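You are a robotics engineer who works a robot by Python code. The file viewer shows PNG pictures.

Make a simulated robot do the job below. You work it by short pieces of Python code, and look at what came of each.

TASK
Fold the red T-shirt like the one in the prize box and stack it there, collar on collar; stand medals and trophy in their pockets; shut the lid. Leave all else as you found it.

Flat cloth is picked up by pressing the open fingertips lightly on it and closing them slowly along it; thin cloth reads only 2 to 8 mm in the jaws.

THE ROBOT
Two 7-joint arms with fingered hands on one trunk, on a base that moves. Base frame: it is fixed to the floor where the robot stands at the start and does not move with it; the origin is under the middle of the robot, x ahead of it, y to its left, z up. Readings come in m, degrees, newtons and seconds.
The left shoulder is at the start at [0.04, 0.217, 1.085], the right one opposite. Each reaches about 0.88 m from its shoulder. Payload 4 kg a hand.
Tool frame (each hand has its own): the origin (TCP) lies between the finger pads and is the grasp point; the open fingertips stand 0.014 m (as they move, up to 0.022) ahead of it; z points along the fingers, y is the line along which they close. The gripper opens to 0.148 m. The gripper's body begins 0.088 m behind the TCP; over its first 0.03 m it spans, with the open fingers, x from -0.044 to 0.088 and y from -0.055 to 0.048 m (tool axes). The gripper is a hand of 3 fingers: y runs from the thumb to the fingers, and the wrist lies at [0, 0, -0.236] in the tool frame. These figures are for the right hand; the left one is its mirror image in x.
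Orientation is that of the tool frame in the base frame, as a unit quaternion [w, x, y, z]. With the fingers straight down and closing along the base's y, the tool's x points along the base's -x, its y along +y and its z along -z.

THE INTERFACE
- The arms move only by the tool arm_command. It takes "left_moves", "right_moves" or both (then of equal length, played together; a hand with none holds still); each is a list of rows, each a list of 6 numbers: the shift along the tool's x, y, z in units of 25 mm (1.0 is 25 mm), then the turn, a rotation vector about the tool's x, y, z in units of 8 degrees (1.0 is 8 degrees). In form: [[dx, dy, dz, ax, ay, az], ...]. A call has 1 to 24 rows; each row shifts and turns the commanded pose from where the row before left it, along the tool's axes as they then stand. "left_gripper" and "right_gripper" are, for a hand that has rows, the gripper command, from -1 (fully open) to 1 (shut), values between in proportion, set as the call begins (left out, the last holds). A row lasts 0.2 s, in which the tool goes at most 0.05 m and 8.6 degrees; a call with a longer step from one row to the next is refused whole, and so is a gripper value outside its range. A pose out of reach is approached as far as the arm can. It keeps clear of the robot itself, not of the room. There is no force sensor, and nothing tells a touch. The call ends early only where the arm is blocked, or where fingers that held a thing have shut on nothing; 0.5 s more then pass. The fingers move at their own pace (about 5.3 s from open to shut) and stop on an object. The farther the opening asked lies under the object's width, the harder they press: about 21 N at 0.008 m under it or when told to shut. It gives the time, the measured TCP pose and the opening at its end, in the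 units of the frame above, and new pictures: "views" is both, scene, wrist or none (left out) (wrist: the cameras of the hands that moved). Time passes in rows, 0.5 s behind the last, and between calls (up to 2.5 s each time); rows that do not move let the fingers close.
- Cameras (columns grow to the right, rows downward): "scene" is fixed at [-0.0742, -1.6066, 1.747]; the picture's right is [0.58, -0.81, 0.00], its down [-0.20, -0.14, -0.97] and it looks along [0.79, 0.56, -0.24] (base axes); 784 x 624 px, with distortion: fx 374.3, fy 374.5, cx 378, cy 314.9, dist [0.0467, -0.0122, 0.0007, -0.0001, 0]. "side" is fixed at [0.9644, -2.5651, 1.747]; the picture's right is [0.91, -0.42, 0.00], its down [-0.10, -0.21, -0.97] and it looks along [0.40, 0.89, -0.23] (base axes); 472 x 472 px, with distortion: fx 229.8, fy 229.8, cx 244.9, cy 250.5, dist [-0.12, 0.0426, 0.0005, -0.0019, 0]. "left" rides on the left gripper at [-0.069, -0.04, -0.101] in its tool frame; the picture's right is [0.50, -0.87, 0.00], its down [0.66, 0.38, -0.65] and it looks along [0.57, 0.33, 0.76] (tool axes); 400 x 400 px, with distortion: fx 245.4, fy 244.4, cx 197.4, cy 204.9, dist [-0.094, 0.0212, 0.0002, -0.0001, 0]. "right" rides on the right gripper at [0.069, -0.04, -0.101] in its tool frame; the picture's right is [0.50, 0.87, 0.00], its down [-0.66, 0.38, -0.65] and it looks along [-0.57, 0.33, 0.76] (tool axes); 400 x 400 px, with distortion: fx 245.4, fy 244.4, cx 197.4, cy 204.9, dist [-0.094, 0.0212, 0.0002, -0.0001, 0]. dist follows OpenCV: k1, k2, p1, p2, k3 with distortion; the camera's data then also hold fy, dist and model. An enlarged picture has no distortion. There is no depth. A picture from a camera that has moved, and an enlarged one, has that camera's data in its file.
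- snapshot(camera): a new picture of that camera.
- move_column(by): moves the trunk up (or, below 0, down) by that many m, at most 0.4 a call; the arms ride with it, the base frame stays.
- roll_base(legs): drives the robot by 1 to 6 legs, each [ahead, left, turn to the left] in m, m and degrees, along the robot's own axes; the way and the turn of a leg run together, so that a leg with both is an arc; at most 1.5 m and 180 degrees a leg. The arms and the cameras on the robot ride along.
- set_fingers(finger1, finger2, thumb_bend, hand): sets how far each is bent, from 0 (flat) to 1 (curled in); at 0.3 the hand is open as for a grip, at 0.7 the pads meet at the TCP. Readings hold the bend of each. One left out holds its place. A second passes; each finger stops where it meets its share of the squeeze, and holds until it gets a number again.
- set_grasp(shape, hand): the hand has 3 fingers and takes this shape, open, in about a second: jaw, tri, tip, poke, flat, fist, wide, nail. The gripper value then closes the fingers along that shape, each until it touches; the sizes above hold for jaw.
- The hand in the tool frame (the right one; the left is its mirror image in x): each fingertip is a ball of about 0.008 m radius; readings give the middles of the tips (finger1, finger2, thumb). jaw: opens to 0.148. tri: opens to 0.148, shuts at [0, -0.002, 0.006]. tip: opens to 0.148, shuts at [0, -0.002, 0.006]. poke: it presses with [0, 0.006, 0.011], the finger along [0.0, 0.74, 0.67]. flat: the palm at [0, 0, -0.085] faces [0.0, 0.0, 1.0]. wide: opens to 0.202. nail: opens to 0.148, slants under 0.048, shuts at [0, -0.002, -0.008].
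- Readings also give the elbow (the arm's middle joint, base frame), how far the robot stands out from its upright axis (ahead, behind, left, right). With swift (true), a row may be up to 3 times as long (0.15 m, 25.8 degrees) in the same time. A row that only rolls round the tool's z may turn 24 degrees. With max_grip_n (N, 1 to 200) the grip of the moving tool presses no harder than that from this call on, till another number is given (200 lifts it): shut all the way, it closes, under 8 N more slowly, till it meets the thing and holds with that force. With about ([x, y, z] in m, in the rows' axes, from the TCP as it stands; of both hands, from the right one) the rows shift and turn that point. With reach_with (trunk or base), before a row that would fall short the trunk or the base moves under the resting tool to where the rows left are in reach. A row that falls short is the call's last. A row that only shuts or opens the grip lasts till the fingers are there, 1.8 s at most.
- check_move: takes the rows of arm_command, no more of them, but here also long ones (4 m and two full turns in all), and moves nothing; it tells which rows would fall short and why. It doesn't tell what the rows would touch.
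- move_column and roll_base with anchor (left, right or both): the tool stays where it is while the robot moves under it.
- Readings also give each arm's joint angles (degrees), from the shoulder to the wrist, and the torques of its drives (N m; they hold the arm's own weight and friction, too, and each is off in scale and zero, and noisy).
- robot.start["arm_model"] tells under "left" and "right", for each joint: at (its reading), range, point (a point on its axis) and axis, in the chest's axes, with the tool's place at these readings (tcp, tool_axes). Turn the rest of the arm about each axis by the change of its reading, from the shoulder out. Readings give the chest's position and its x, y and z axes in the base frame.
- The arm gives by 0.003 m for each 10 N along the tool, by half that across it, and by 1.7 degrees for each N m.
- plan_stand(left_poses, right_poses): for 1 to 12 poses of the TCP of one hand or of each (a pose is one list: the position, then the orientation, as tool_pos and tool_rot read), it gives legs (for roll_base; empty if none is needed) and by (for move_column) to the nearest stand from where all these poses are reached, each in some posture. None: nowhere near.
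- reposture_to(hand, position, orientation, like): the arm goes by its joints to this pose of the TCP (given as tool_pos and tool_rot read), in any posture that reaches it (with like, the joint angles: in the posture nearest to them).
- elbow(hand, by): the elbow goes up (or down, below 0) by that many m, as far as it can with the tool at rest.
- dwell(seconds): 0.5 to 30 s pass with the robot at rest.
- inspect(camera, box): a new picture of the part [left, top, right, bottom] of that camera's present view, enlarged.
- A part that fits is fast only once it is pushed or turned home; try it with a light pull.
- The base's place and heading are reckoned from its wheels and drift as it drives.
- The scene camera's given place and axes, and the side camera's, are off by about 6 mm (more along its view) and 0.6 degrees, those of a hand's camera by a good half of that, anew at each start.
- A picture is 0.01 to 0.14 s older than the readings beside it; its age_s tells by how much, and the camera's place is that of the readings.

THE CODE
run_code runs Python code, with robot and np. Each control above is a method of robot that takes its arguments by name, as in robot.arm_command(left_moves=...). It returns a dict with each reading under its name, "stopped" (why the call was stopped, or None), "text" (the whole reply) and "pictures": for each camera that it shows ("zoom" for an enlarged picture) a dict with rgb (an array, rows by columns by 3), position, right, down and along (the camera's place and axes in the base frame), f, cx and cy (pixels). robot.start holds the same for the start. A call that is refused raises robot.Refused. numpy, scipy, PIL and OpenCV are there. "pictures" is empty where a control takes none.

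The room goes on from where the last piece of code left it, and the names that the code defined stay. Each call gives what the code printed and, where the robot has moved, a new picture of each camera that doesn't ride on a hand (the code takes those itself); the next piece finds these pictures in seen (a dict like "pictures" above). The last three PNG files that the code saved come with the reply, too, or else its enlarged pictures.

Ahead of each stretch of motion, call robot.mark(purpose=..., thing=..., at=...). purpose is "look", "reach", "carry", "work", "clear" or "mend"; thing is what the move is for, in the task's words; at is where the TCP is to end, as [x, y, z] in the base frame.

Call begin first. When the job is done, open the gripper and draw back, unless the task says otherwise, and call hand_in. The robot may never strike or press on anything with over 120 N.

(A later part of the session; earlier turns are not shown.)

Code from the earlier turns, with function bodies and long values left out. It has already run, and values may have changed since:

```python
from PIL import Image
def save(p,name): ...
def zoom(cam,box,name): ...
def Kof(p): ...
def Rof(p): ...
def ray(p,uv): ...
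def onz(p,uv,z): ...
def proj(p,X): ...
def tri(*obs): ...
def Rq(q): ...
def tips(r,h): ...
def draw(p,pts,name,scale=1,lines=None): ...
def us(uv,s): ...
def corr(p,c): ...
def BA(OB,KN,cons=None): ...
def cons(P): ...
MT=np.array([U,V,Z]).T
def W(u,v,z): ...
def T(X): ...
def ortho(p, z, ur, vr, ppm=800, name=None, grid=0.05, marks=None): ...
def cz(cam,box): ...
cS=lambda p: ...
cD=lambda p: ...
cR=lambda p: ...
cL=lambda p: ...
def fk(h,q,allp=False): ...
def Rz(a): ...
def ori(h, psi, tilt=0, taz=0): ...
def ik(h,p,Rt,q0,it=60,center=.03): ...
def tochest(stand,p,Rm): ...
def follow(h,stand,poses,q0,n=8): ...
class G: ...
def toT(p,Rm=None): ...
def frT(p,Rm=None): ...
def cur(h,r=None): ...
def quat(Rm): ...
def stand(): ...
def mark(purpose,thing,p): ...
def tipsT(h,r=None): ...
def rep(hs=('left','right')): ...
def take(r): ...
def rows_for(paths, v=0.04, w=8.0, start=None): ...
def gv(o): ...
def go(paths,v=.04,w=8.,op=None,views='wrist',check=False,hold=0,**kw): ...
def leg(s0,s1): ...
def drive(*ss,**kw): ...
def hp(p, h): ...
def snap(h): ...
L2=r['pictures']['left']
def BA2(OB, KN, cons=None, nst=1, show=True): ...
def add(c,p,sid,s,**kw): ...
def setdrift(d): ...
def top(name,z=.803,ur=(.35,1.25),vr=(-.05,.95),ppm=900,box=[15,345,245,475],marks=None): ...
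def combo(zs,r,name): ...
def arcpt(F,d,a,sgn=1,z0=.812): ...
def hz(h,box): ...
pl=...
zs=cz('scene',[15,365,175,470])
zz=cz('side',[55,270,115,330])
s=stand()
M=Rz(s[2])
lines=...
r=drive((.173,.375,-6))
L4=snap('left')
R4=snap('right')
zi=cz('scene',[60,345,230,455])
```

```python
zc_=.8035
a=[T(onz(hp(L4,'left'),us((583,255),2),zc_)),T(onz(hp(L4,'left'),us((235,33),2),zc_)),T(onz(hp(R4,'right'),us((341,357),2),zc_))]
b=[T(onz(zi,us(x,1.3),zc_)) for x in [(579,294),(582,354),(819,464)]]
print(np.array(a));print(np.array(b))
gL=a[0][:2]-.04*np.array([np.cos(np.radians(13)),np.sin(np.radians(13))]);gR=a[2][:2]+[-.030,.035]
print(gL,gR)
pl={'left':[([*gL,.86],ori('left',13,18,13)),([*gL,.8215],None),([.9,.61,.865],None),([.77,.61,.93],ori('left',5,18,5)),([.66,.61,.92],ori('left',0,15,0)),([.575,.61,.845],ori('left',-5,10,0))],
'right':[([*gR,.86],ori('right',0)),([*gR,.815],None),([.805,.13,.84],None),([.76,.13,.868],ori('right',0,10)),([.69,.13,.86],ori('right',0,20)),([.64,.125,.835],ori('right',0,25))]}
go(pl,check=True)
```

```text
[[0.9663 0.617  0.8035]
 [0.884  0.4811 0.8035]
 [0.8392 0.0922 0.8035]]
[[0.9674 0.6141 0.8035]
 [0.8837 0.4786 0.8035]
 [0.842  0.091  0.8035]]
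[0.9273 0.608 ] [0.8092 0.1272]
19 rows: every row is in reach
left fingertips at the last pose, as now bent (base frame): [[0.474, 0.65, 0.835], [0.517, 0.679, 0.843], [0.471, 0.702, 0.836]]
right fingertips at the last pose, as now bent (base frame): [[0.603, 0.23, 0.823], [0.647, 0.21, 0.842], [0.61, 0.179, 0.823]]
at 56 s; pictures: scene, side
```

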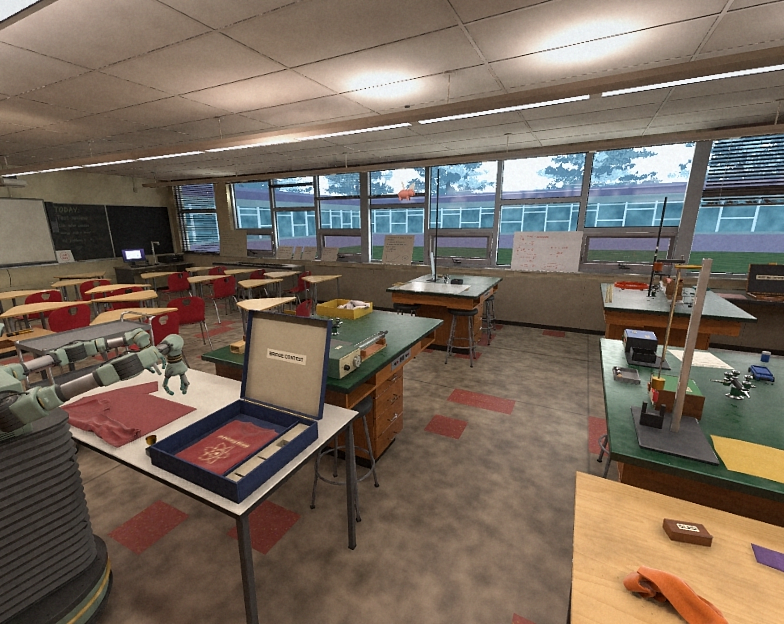

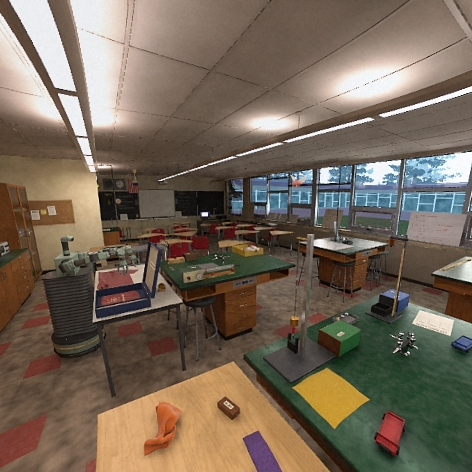

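```python
mark('reach','red T-shirt, far sleeve and hem corner',[*gL,.8195])
r=go({'left':[([*gL,.85],ori('left',13,18,13)),([*gL,.828],None),([*gL,.8195],None)],'right':[([*gR,.85],ori('right',0)),([*gR,.824],None),([*gR,.815],None)]},v=[.03,.013,.005])
rep();print(tipsT('left'),tipsT('right'))
combo(cz('scene',[130,365,215,425]),r,'c.png')
```

```text
left rows 9 err mm [-0.2  1.1  1.3] deg [-0.1 -0.2  0.1]
right rows 9 err mm [1.  1.1 2. ] deg [ 0.1  0.1 -0. ]
t 58.7 stopped None stand [ 0.165   0.376  -6.0769  1.0848]
  left [0.9271 0.6091 0.8208] zax [ 0.304  0.068 -0.95 ] open 0.043 q [85.1, 25.5, -85.4, 44.1, -131.9, 87.9, 133.6] tau [22.32, -0.79, 4.34, 2.34, 0.0, 0.2, -0.03]
  right [0.8102 0.1283 0.817 ] zax [-0.001  0.003 -1.   ] open 0.043 q [92.4, 15.1, -105.6, 44.1, -107.1, 97.3, 112.2] tau [19.97, -0.76, 4.73, -0.97, 0.23, -0.06, -0.08]
[[0.9204 0.5806 0.8107]
 [0.9565 0.6151 0.8245]
 [0.9089 0.6319 0.81  ]] [[0.7956 0.1548 0.8114]
 [0.84   0.1283 0.8111]
 [0.7963 0.1027 0.8111]]
at 59 s; pictures: scene, side, c.png
```

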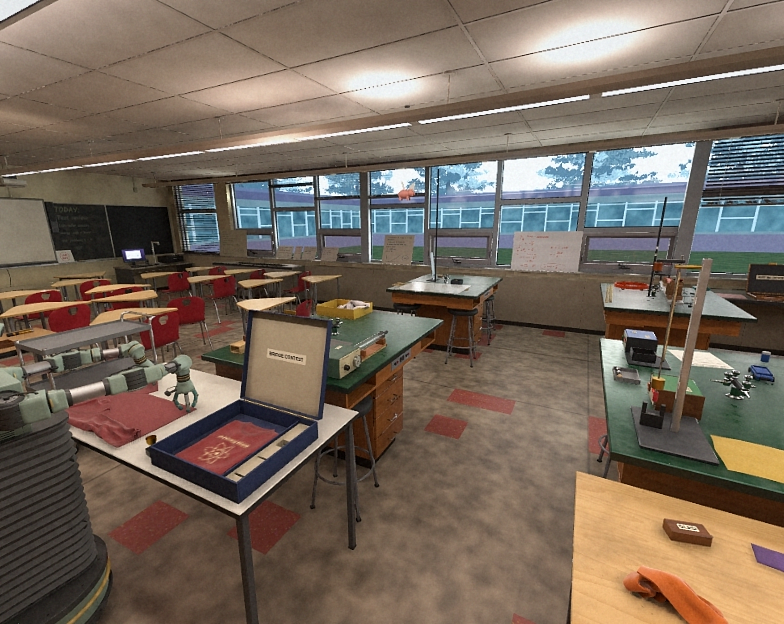

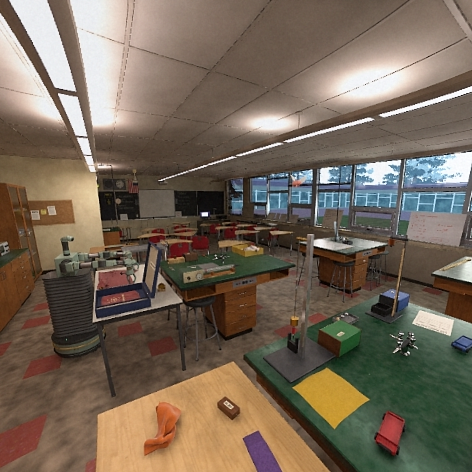

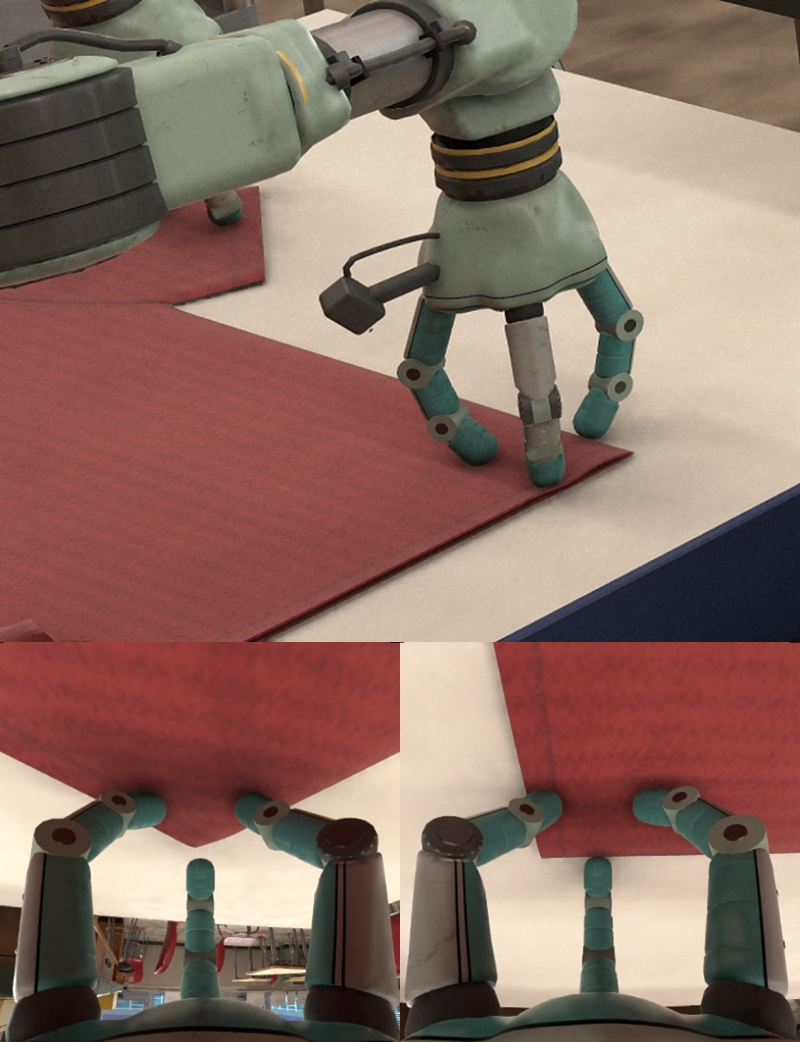

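```python
mark('work','red T-shirt, pinch the far side',[*gL,.8165])
n=4
r=go({'left':[([gL[0]-.008*k/n,gL[1]-.002*k/n,.8195-.0035*k/n],None) for k in range(1,n+1)],'right':[([gR[0]-.006*k/n,gR[1],.815],None) for k in range(1,n+1)]},op={'left':0,'right':0},hold=5)
rep();print(tipsT('left'),tipsT('right'))
combo(cz('scene',[130,365,215,425]),r,'a.png')
mark('work','red T-shirt, fold the far side',[.575,.61,.845])
r=go({'left':[([.905,.606,.85],None)],'right':[([.797,.128,.838],None)]},v=.012)
rep()
combo(cz('scene',[90,355,215,445]),r,'b.png')
zz=cz('side',[85,250,155,315]);ortho(zz,.803,(.35,1.0),(0,.95),1000,'c.png')
```

```text
left rows 9 err mm [-0.7  0.4  0.9] deg [-0.2 -0.2 -0.1]
right rows 9 err mm [0.8 1.  2.6] deg [ 0.1  0.1 -0. ]
t 61.1 stopped None stand [ 0.165   0.376  -6.0769  1.0848]
  left [0.9186 0.6064 0.8169] zax [ 0.305  0.065 -0.95 ] open 0.0 q [84.6, 27.1, -85.7, 48.6, -132.7, 88.3, 136.4] tau [22.28, -0.17, 4.19, 2.69, -0.09, 0.22, 0.02]
  right [0.804  0.1281 0.8176] zax [-0.001  0.003 -1.   ] open 0.0 q [92.7, 16.6, -105.4, 47.6, -107.5, 96.8, 114.3] tau [19.72, 0.14, 4.64, -0.64, 0.07, -0.18, 0.0]
[[0.9209 0.6008 0.8103]
 [0.9263 0.6084 0.8123]
 [0.9169 0.6111 0.8106]] [[0.7988 0.1368 0.8123]
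 [0.8137 0.1296 0.8103]
 [0.7999 0.1209 0.8102]]
left rows 4 err mm [ 0.2 -0.2 -0.1] deg [-0.3 -0.1  0.1]
right rows 4 err mm [0.7 0.8 0.5] deg [ 0.1  0.2 -0. ]
t 63.5 stopped None stand [ 0.165   0.376  -6.0769  1.0848]
  left [0.9052 0.6058 0.8499] zax [ 0.303  0.065 -0.951] open 0.0 q [88.0, 30.5, -86.7, 56.7, -133.4, 93.0, 138.7] tau [24.08, -1.53, 5.46, 2.71, -0.22, 0.2, -0.02]
  right [0.7977 0.1288 0.8385] zax [-0.004  0.001 -1.   ] open 0.0 q [95.2, 18.3, -105.6, 51.9, -107.5, 98.5, 115.9] tau [21.48, -0.59, 5.85, -0.98, 0.14, 0.02, -0.08]
at 63 s; pictures: scene, side, a.png, b.png, c.png
```

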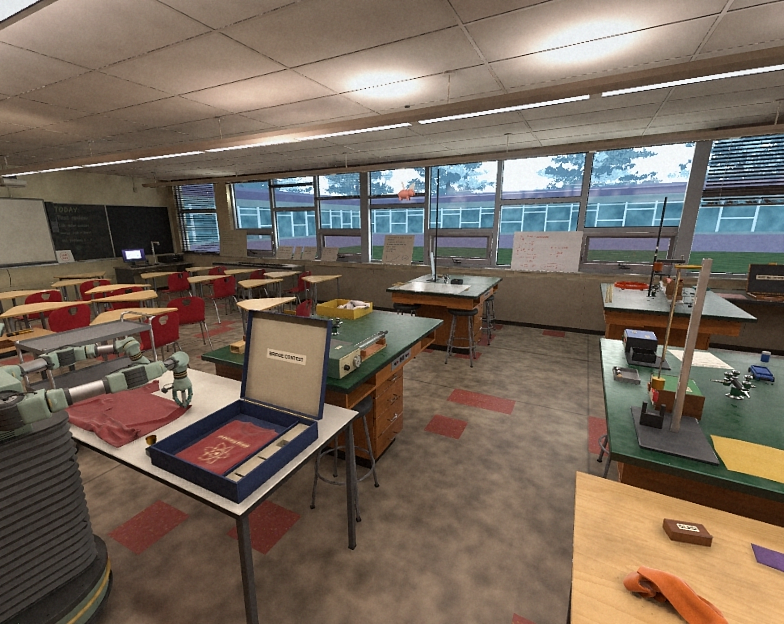

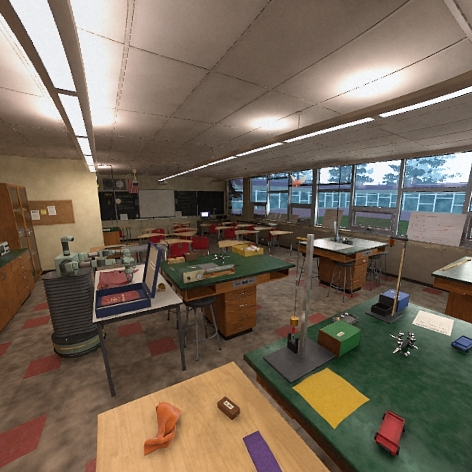

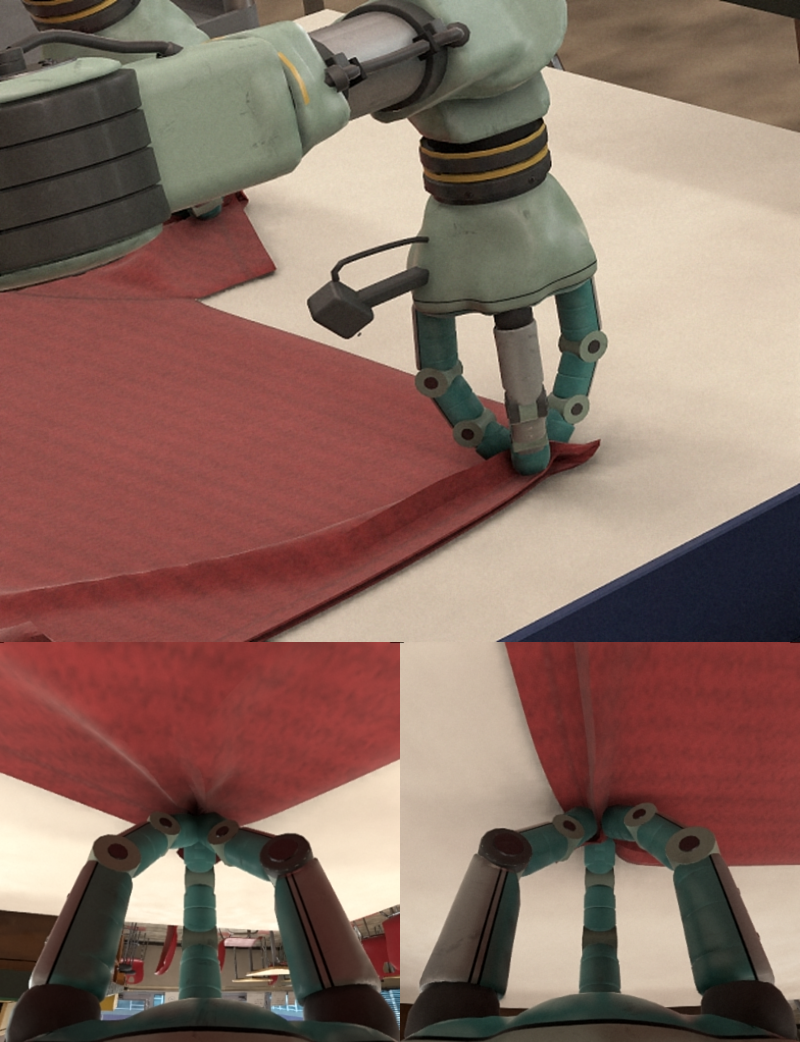

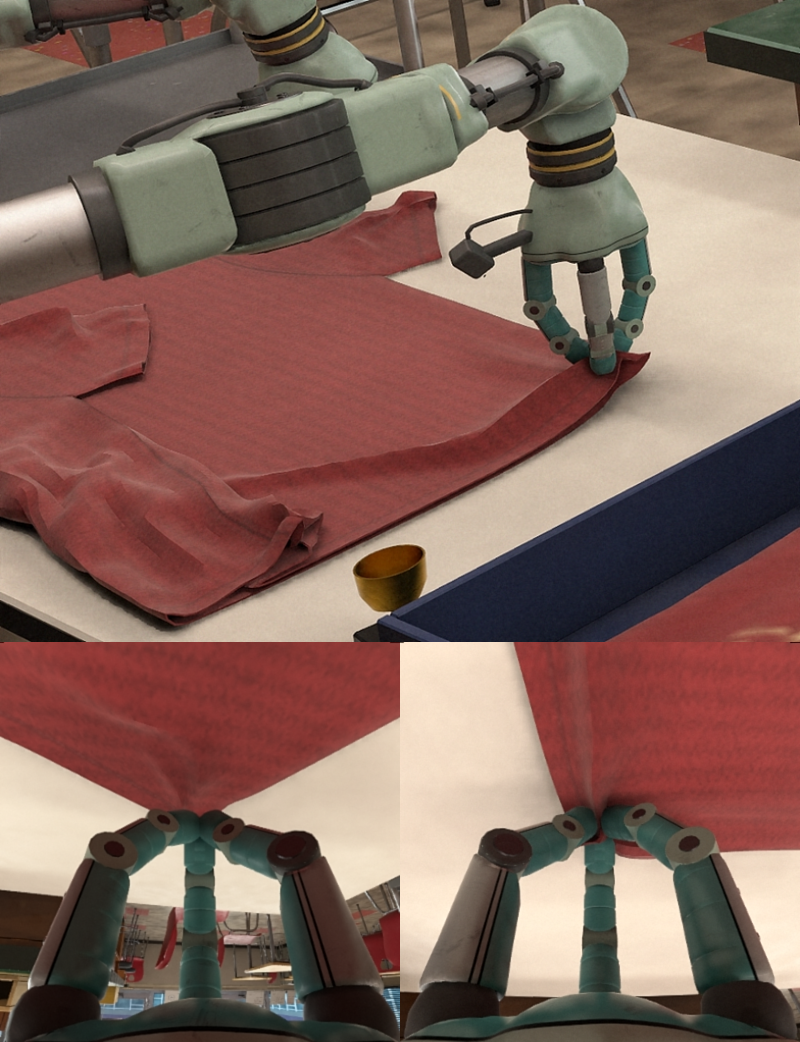

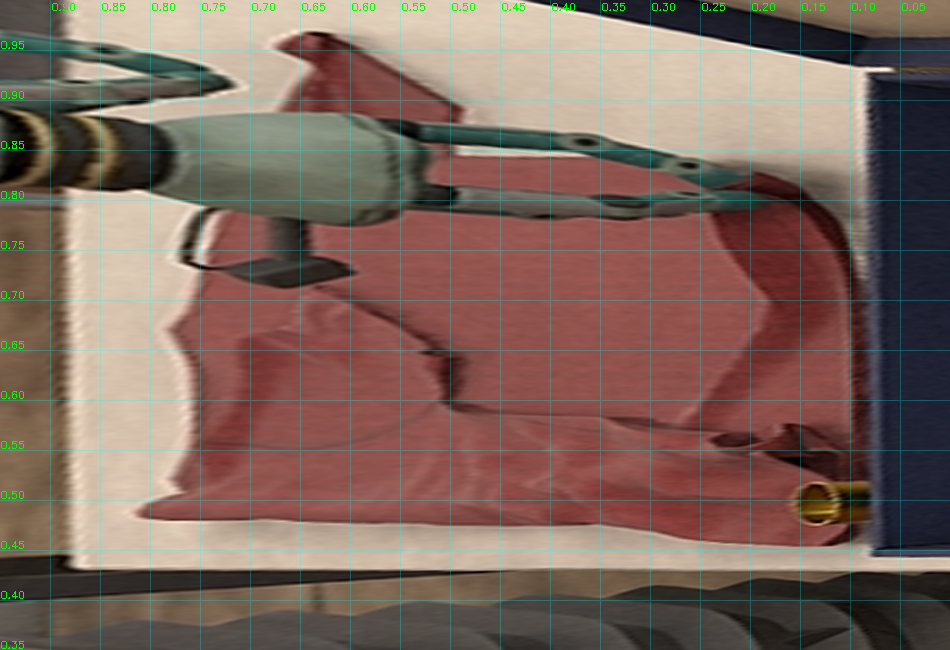

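```python
A_=cz('scene',[135,372,175,404]);draw(A_,None,'a.png',1.3)
B_=cz('side',[125,255,150,280]);draw(B_,None,'b.png',2)
C_=hz('left',[80,60,320,300]);draw(C_,None,'c.png',2)
```

```text
at 63 s; pictures: a.png, b.png, c.png
```

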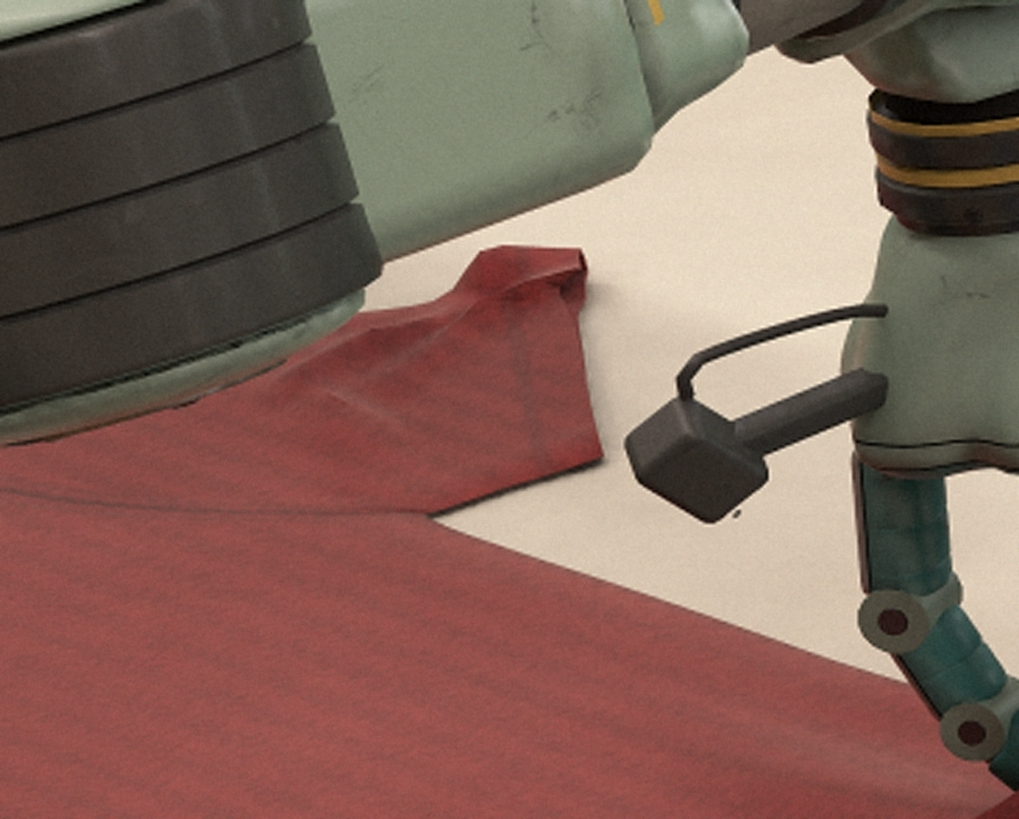

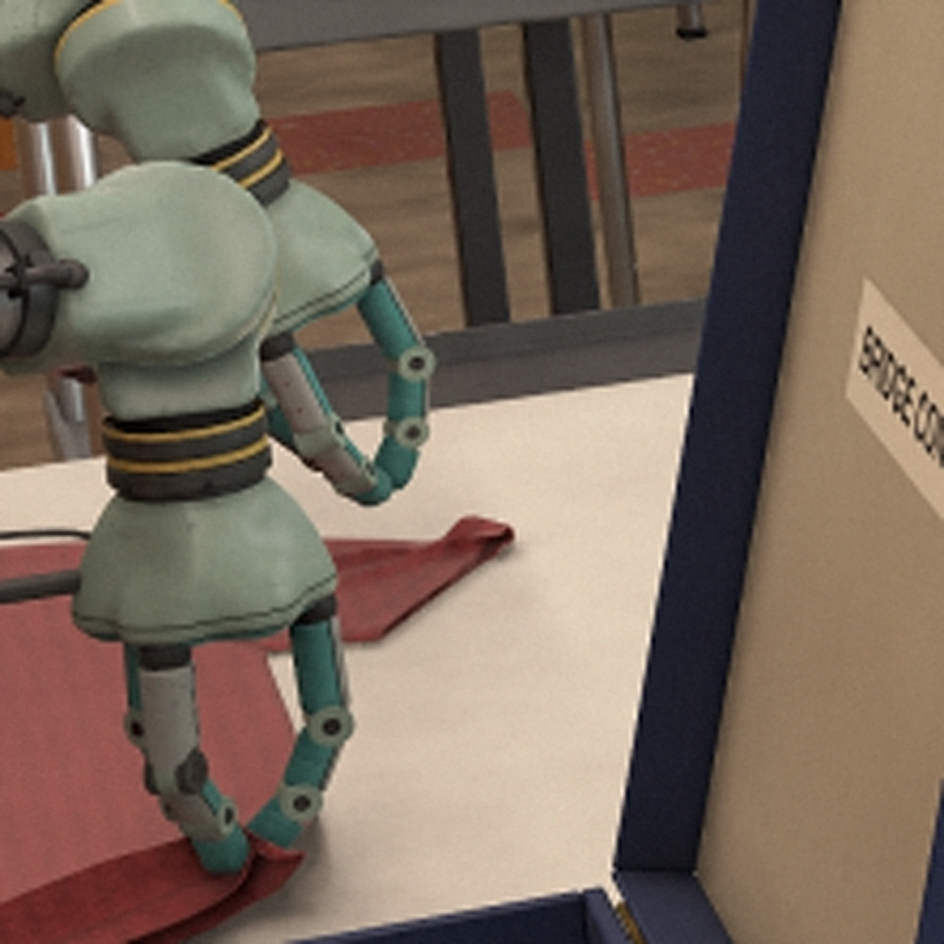

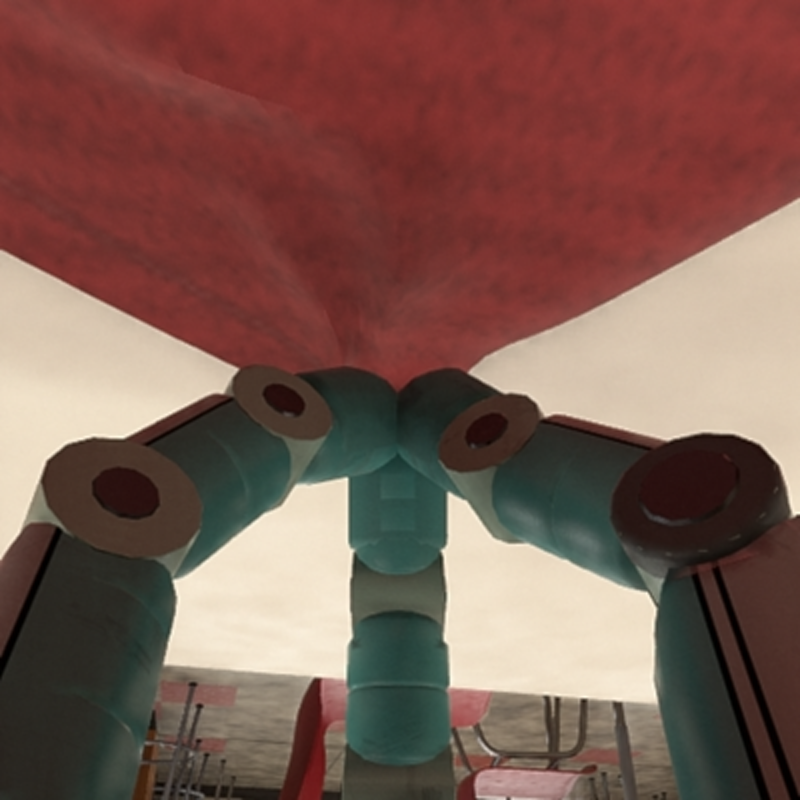

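```python
for a,b in [((587,262),(514,535)),((603,458),(381,638)),((483,249),(460,519))]:
    X,e=tri((A_,us(a,1.3)),(B_,us(b,2)));print(T(X),e)
def lowz(h,Rm,r_=.031,zt=.0064):
    tl=np.array([[.866*r_,.5*r_,zt],[-.866*r_,.5*r_,zt],[0,-r_,zt]]);return (tl@Rm.T)[:,2].min()
def press(h,uv,Rm,z=.8085,r_=.031): return ([uv[0],uv[1],z-lowz(h,Rm,r_)],Rm)
g0=np.array([.92,.612]);g1=np.array([.866,.603])
wp=[press('left',g0+(g1-g0)*s,ori('left',13,15*(1-s)+1*s,13),z=.8092) for s in (0,.33,.66,1)]
pl={'left':[([*g0,.845],wp[0][1])]+wp}
go(pl,v=.012,check=True);print([np.round(w[0],4) for w in wp])
```

```text
[0.9658 0.5985 0.8104] [0.0004, 0.0004]
[0.8923 0.4782 0.8047] [0.0009, 0.0009]
[0.9447 0.6127 0.8191] [0.0004, 0.0004]
11 rows: every row is in reach
left fingertips at the last pose, as now bent (base frame): [[0.775, 0.703, 0.81], [0.782, 0.712, 0.809], [0.77, 0.714, 0.81]]
[array([0.92  , 0.612 , 0.8194]), array([0.9022, 0.609 , 0.8183]), array([0.8844, 0.6061, 0.8171]), array([0.866 , 0.603 , 0.8159])]
at 63 s; pictures: scene, side
```

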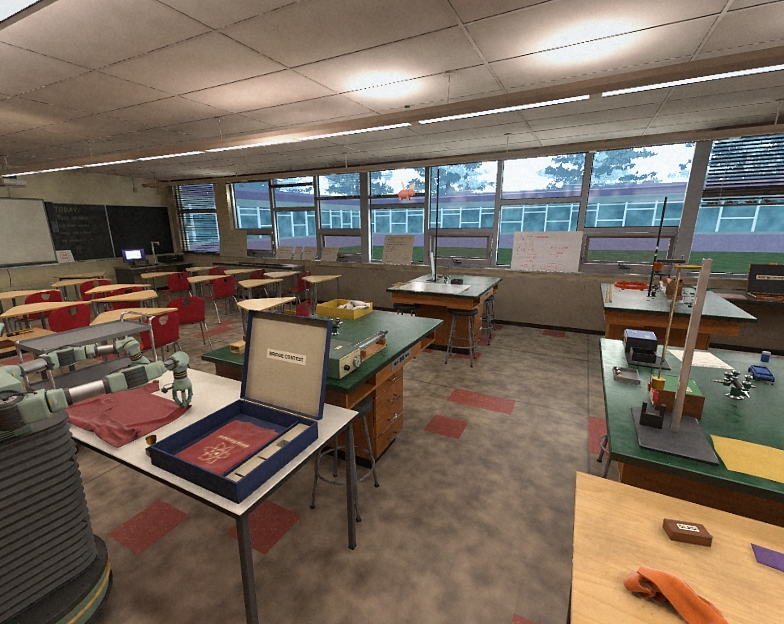

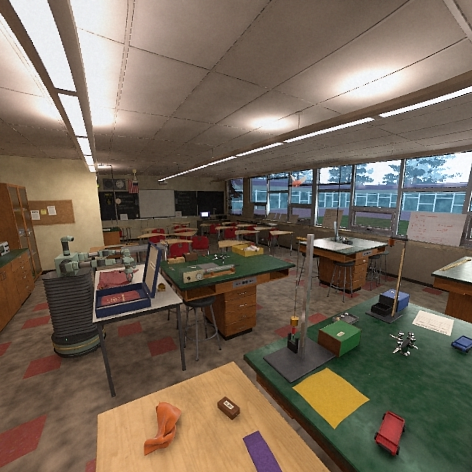

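```python
g0=np.array([.92,.603]);g1=np.array([.866,.60])
wp=[press('left',g0+(g1-g0)*s,ori('left',13,15*(1-s)+1*s,13),z=.809) for s in (0,.33,.66,1)]
mark('mend','red T-shirt, far sleeve slipped',wp[-1][0])
r=go({'left':[([*g0,.838],wp[0][1])]},v=.003,op={'left':.046},views='none')
r=go({'left':wp},v=[.006,.008,.008,.008])
rep(['left']);print(tipsT('left'))
combo(cz('scene',[100,360,200,430]),r,'a.png')
draw(cz('side',[115,252,150,287]),None,'b.png',2)
```

```text
left rows 7 err mm [ 0.8 -0.3  0.2] deg [ 0.1 -0.2  0.1]
left rows 13 err mm [ 0.6 -1.1  1.3] deg [ 0.1 -0.   0.2]
t 68.6 stopped None stand [ 0.165   0.376  -6.0769  1.0848]
  left [0.8666 0.5989 0.817 ] zax [ 0.017  0.005 -1.   ] open 0.0458 q [87.2, 24.1, -89.3, 39.8, -125.1, 104.9, 121.8] tau [23.62, -0.97, 3.82, 1.73, 0.06, 0.44, -0.11]
[[0.8583 0.5688 0.8111]
 [0.8964 0.6067 0.8115]
 [0.846  0.6218 0.8111]]
at 69 s; pictures: scene, side, a.png, b.png
```

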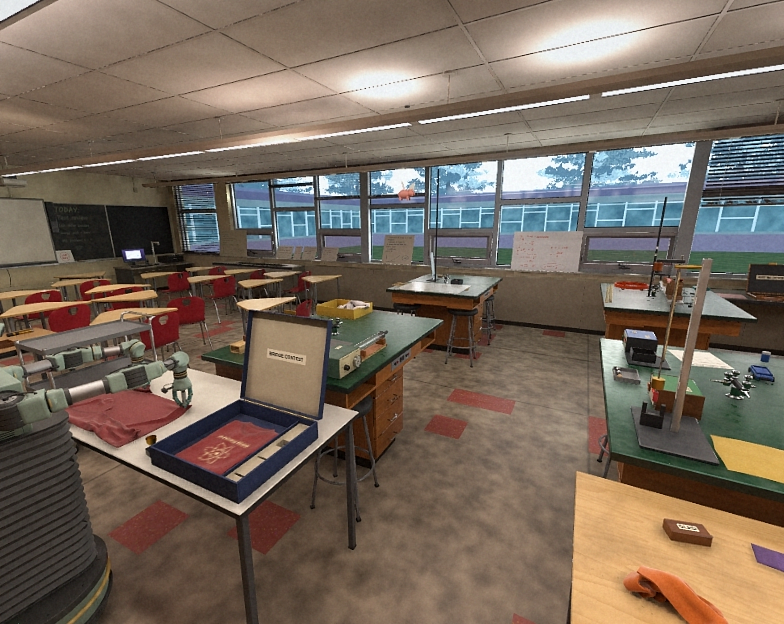

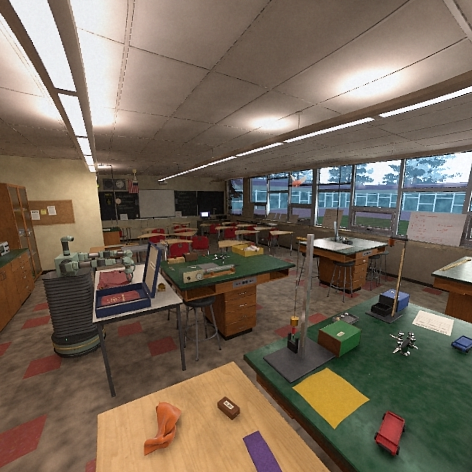

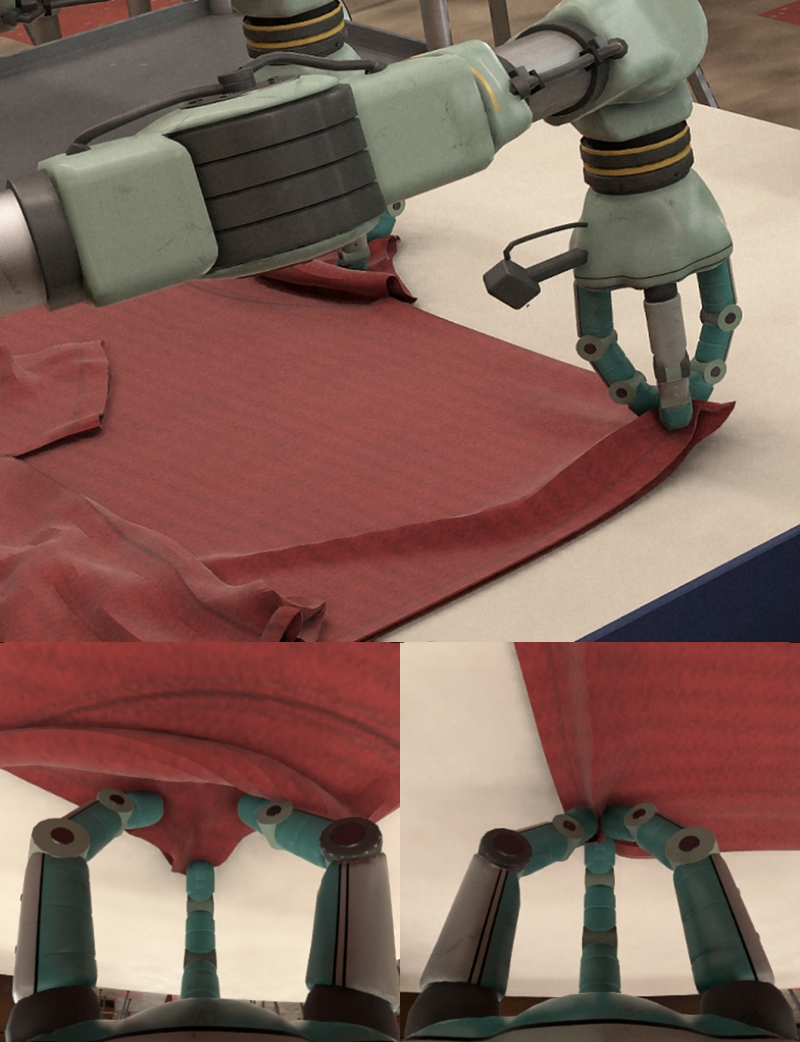

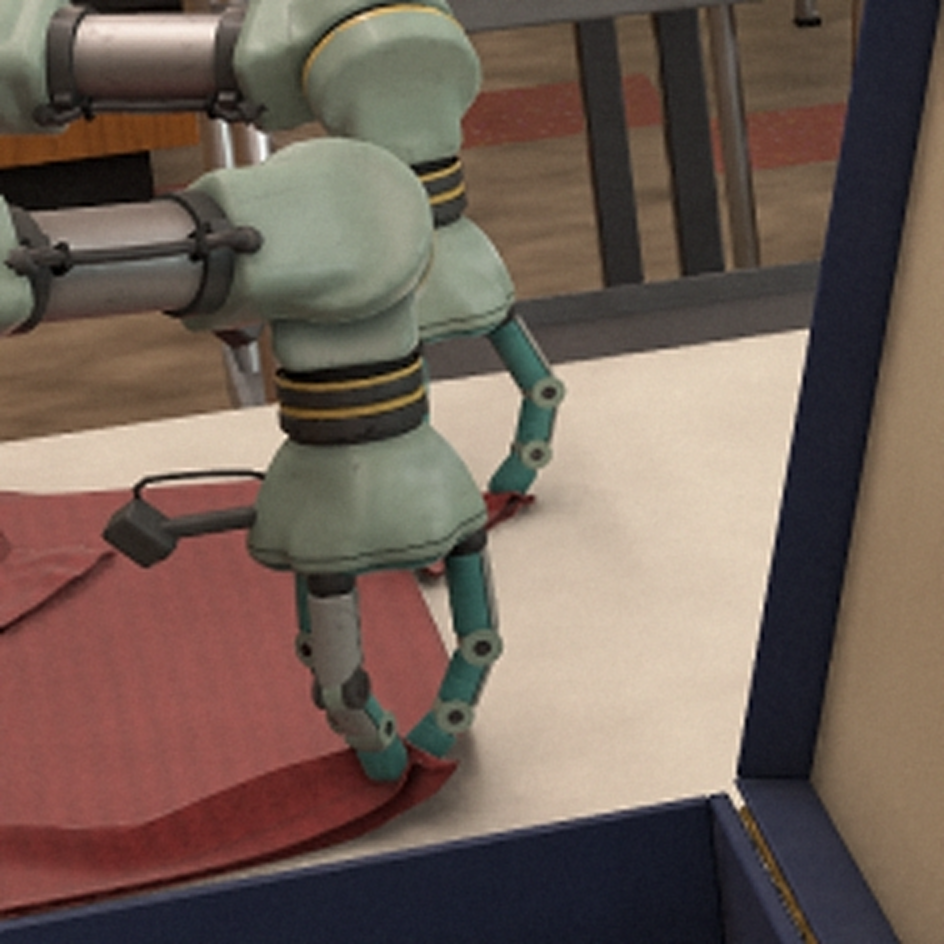

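```python
mark('work','red T-shirt, pinch the far sleeve',[*g1,.815])
r=go({'left':[([*g1,.815],None)]},op={'left':0},hold=8)
rep(['left']);print(tipsT('left'))
a_=r['pictures']['left']['rgb']
mark('work','red T-shirt, fold the far side',[.575,.61,.845])
r=go({'left':[([.865,.602,.87],ori('left',10,4,10))]},v=.014)
rep(['left']);print(tipsT('left'))
Image.fromarray(np.hstack([a_,r['pictures']['left']['rgb']])).resize((1200,600)).save('c.png')
draw(cz('scene',[100,360,200,430]),None,'a.png')
zz=cz('side',[85,250,155,315]);ortho(zz,.803,(.35,1.0),(0,.95),1000,'b.png')
```

```text
left rows 9 err mm [ 0.9 -1.3  2.7] deg [ 0.1 -0.1  0.1]
t 72.4 stopped None stand [ 0.165   0.376  -6.0769  1.0848]
  left [0.8669 0.5987 0.8177] zax [ 0.019  0.006 -1.   ] open 0.0 q [87.2, 23.9, -89.3, 39.4, -125.1, 104.8, 121.6] tau [21.12, -0.75, 3.45, 1.84, 0.05, 0.33, -0.06]
[[0.864  0.588  0.8109]
 [0.8761 0.5998 0.8107]
 [0.8609 0.6051 0.8104]]
left rows 4 err mm [ 0.2 -1.2  0.6] deg [ 0.1  0.1 -0.1]
t 73.8 stopped None stand [ 0.165   0.376  -6.0769  1.0848]
  left [0.8652 0.6008 0.8706] zax [ 0.067  0.013 -0.998] open 0.0 q [92.4, 27.9, -90.2, 48.7, -125.9, 107.6, 122.3] tau [24.14, -0.55, 4.69, 1.74, -0.11, 0.29, -0.04]
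[[0.862  0.5903 0.8635]
 [0.8747 0.6014 0.864 ]
 [0.8599 0.6075 0.8631]]
at 74 s; pictures: scene, side, c.png, a.png, b.png
```

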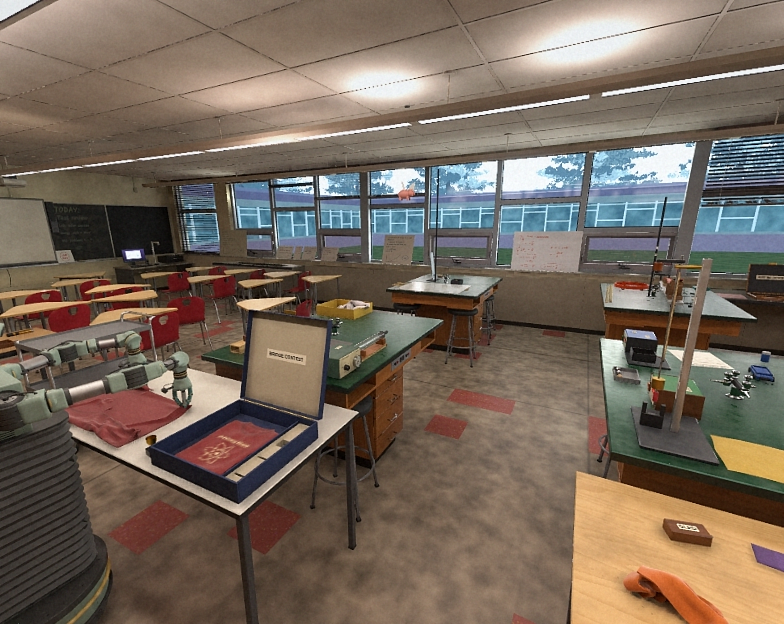

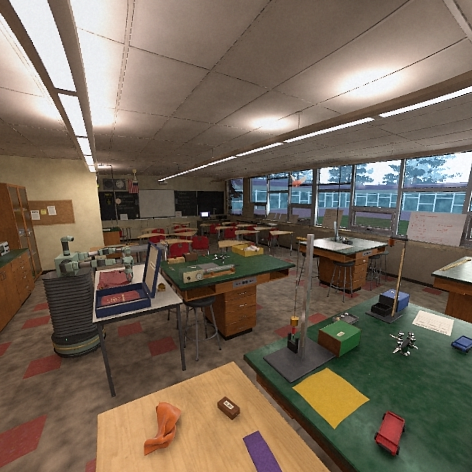

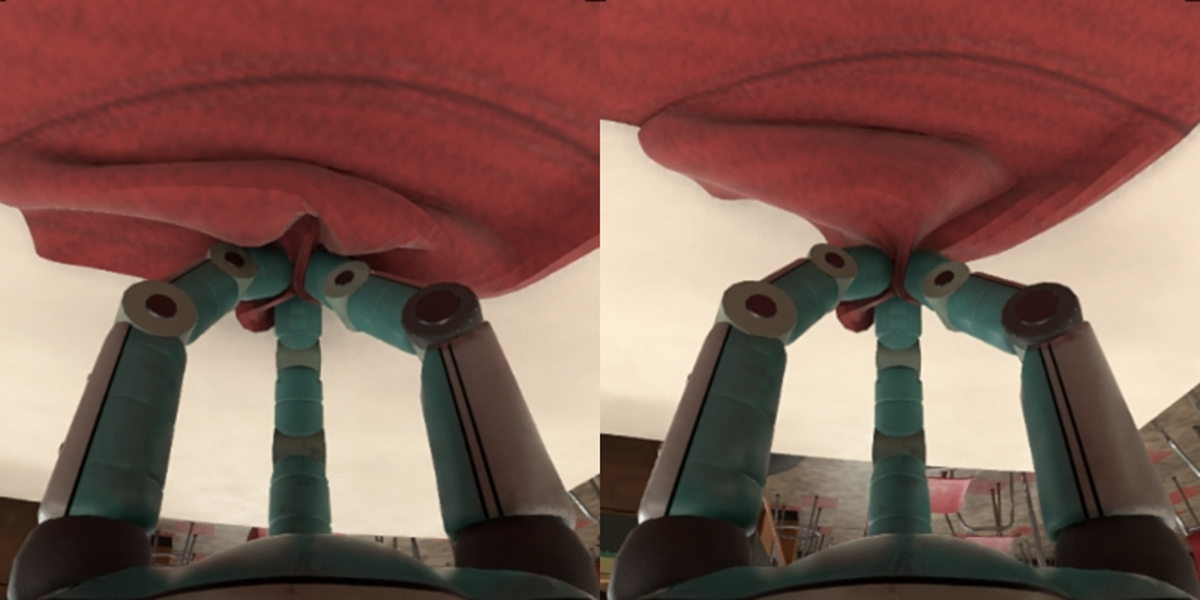

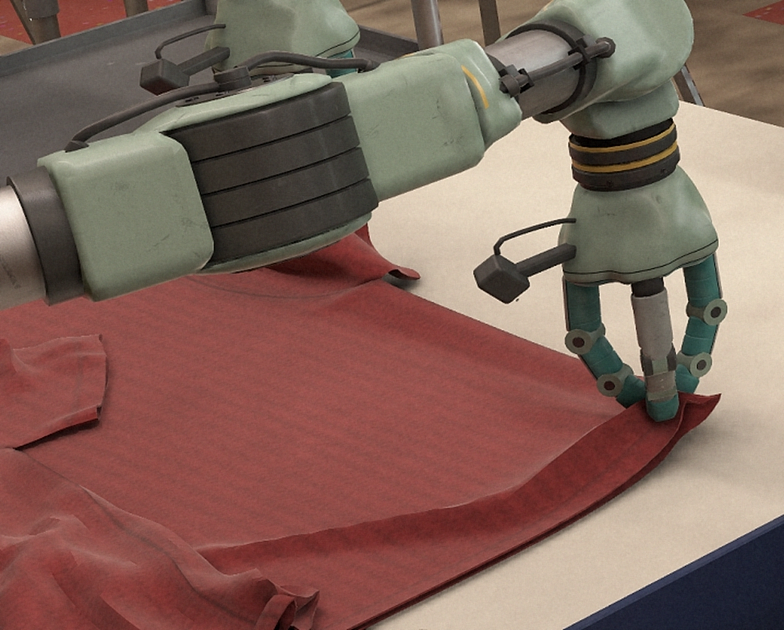

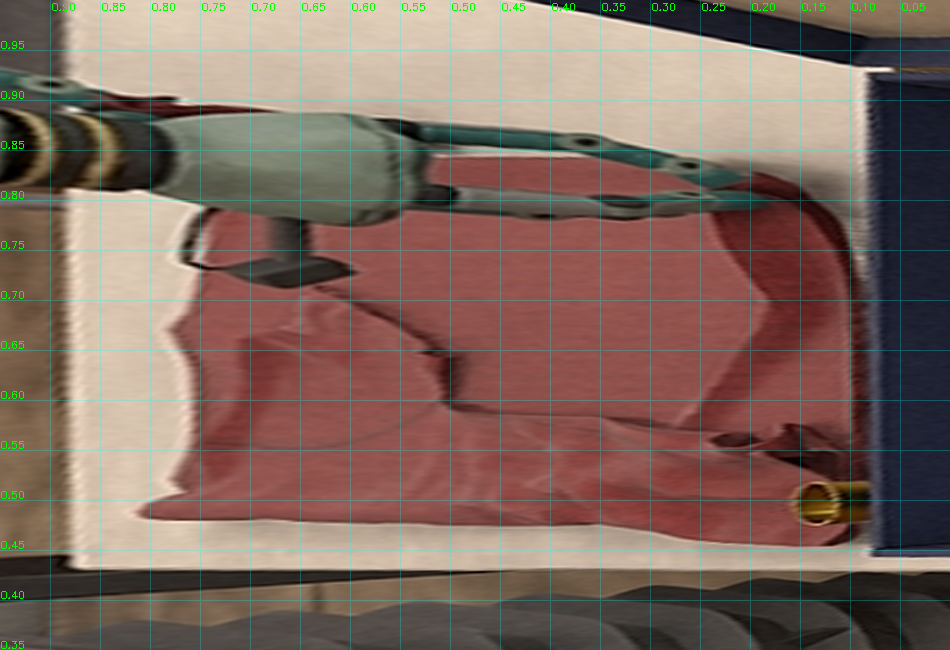

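```python
Ls=[(.815,.903,8),(.75,.922,14),(.685,.912,20),(.635,.885,20),(.608,.85,17)];Rs=[(.782,.852,6),(.755,.862,14),(.725,.862,22),(.70,.852,27),(.68,.84,30)]
pl={'left':[([u,.60,z],ori('left',8-3*i,t,0)) for i,(u,z,t) in enumerate(Ls)],'right':[([u,.129,z],ori('right',0,t,0)) for u,z,t in Rs]}
mark('work','red T-shirt, fold the far side',[.608,.60,.85])
go(pl,v=.02,check=True)
r=go(pl,v=.02)
rep()
zz=cz('side',[85,250,155,315]);ortho(zz,.803,(.35,1.0),(0,.95),1000,'b.png')
combo(cz('scene',[65,365,195,455]),r,'a.png')
```

```text
17 rows: every row is in reach
left fingertips at the last pose, as now bent (base frame): [[0.518, 0.661, 0.841], [0.531, 0.671, 0.845], [0.518, 0.679, 0.842]]
right fingertips at the last pose, as now bent (base frame): [[0.654, 0.224, 0.832], [0.668, 0.219, 0.839], [0.657, 0.208, 0.832]]
left rows 17 err mm [-0.7 -0.9 -0.1] deg [-0.1 -0.  -0. ]
right rows 17 err mm [-0.4  1.2 -0.1] deg [-0.1  0.  -0.1]
t 78.0 stopped None stand [ 0.165   0.376  -6.0769  1.0852]
  left [0.6073 0.5991 0.8499] zax [ 0.293 -0.001 -0.956] open 0.0 q [85.9, 61.1, -86.9, 137.0, -143.0, 107.5, 163.5] tau [13.98, 0.28, 5.59, 2.22, -0.27, 0.12, -0.08]
  right [0.6796 0.1302 0.8399] zax [ 0.5   -0.002 -0.866] open 0.0 q [92.5, 46.5, -101.5, 121.7, -148.2, 85.5, 171.8] tau [14.64, -0.62, 7.77, 0.7, -0.22, -0.07, -0.09]
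at 78 s; pictures: scene, side, b.png, a.png
```

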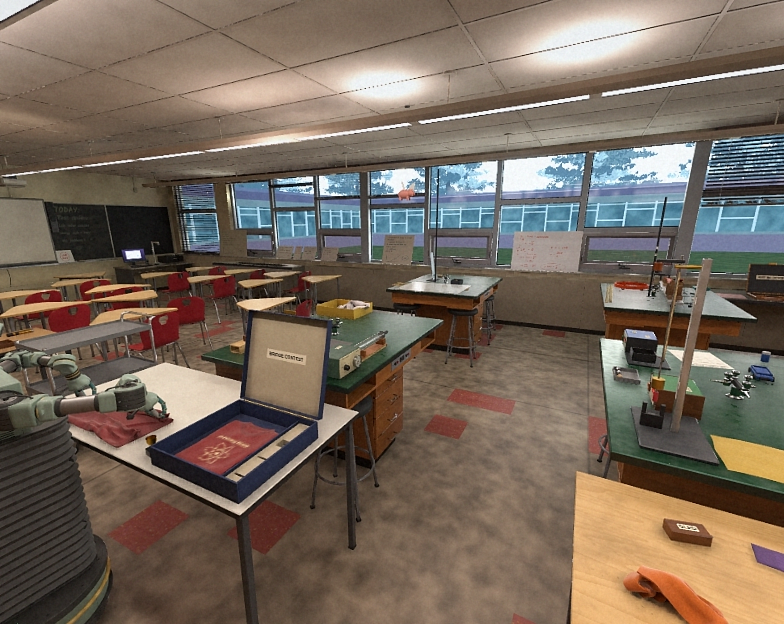

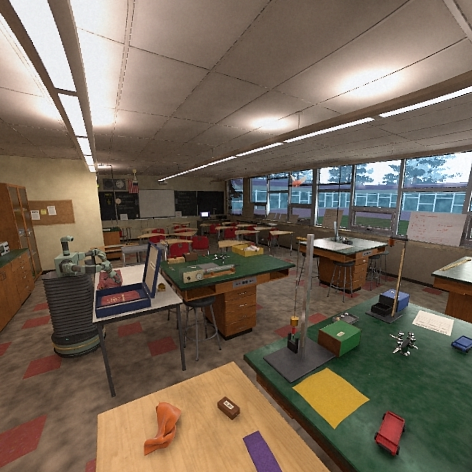

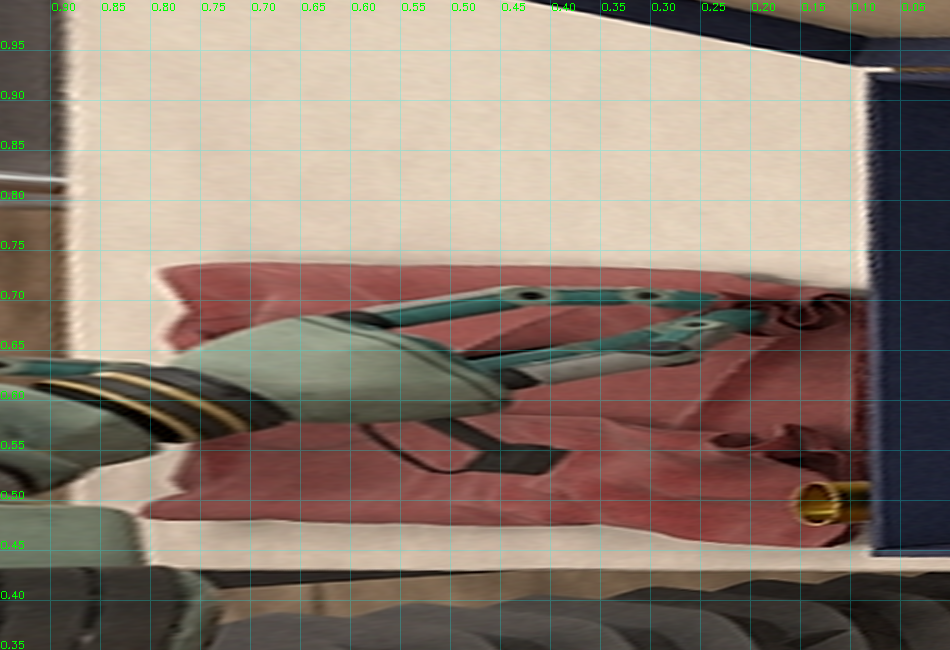

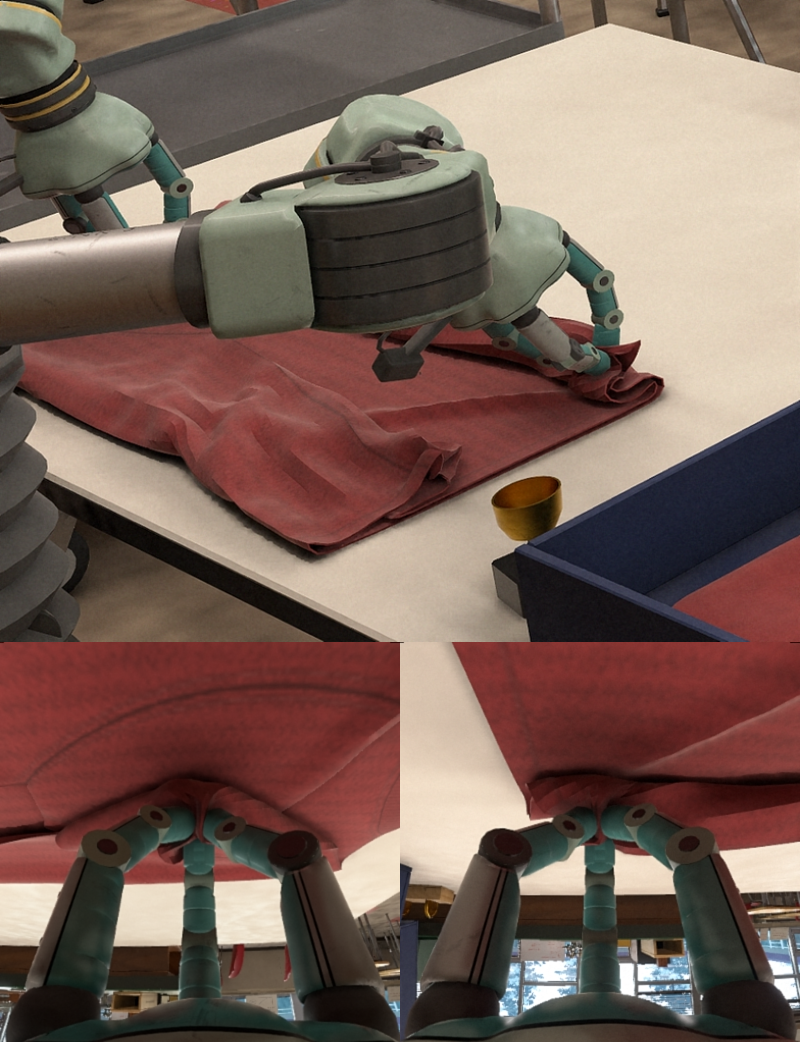

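```python
draw(cz('scene',[145,400,180,428]),None,'a.png',1.3)
draw(cz('side',[105,262,140,297]),None,'b.png',2)
```

```text
at 78 s; pictures: a.png, b.png
```

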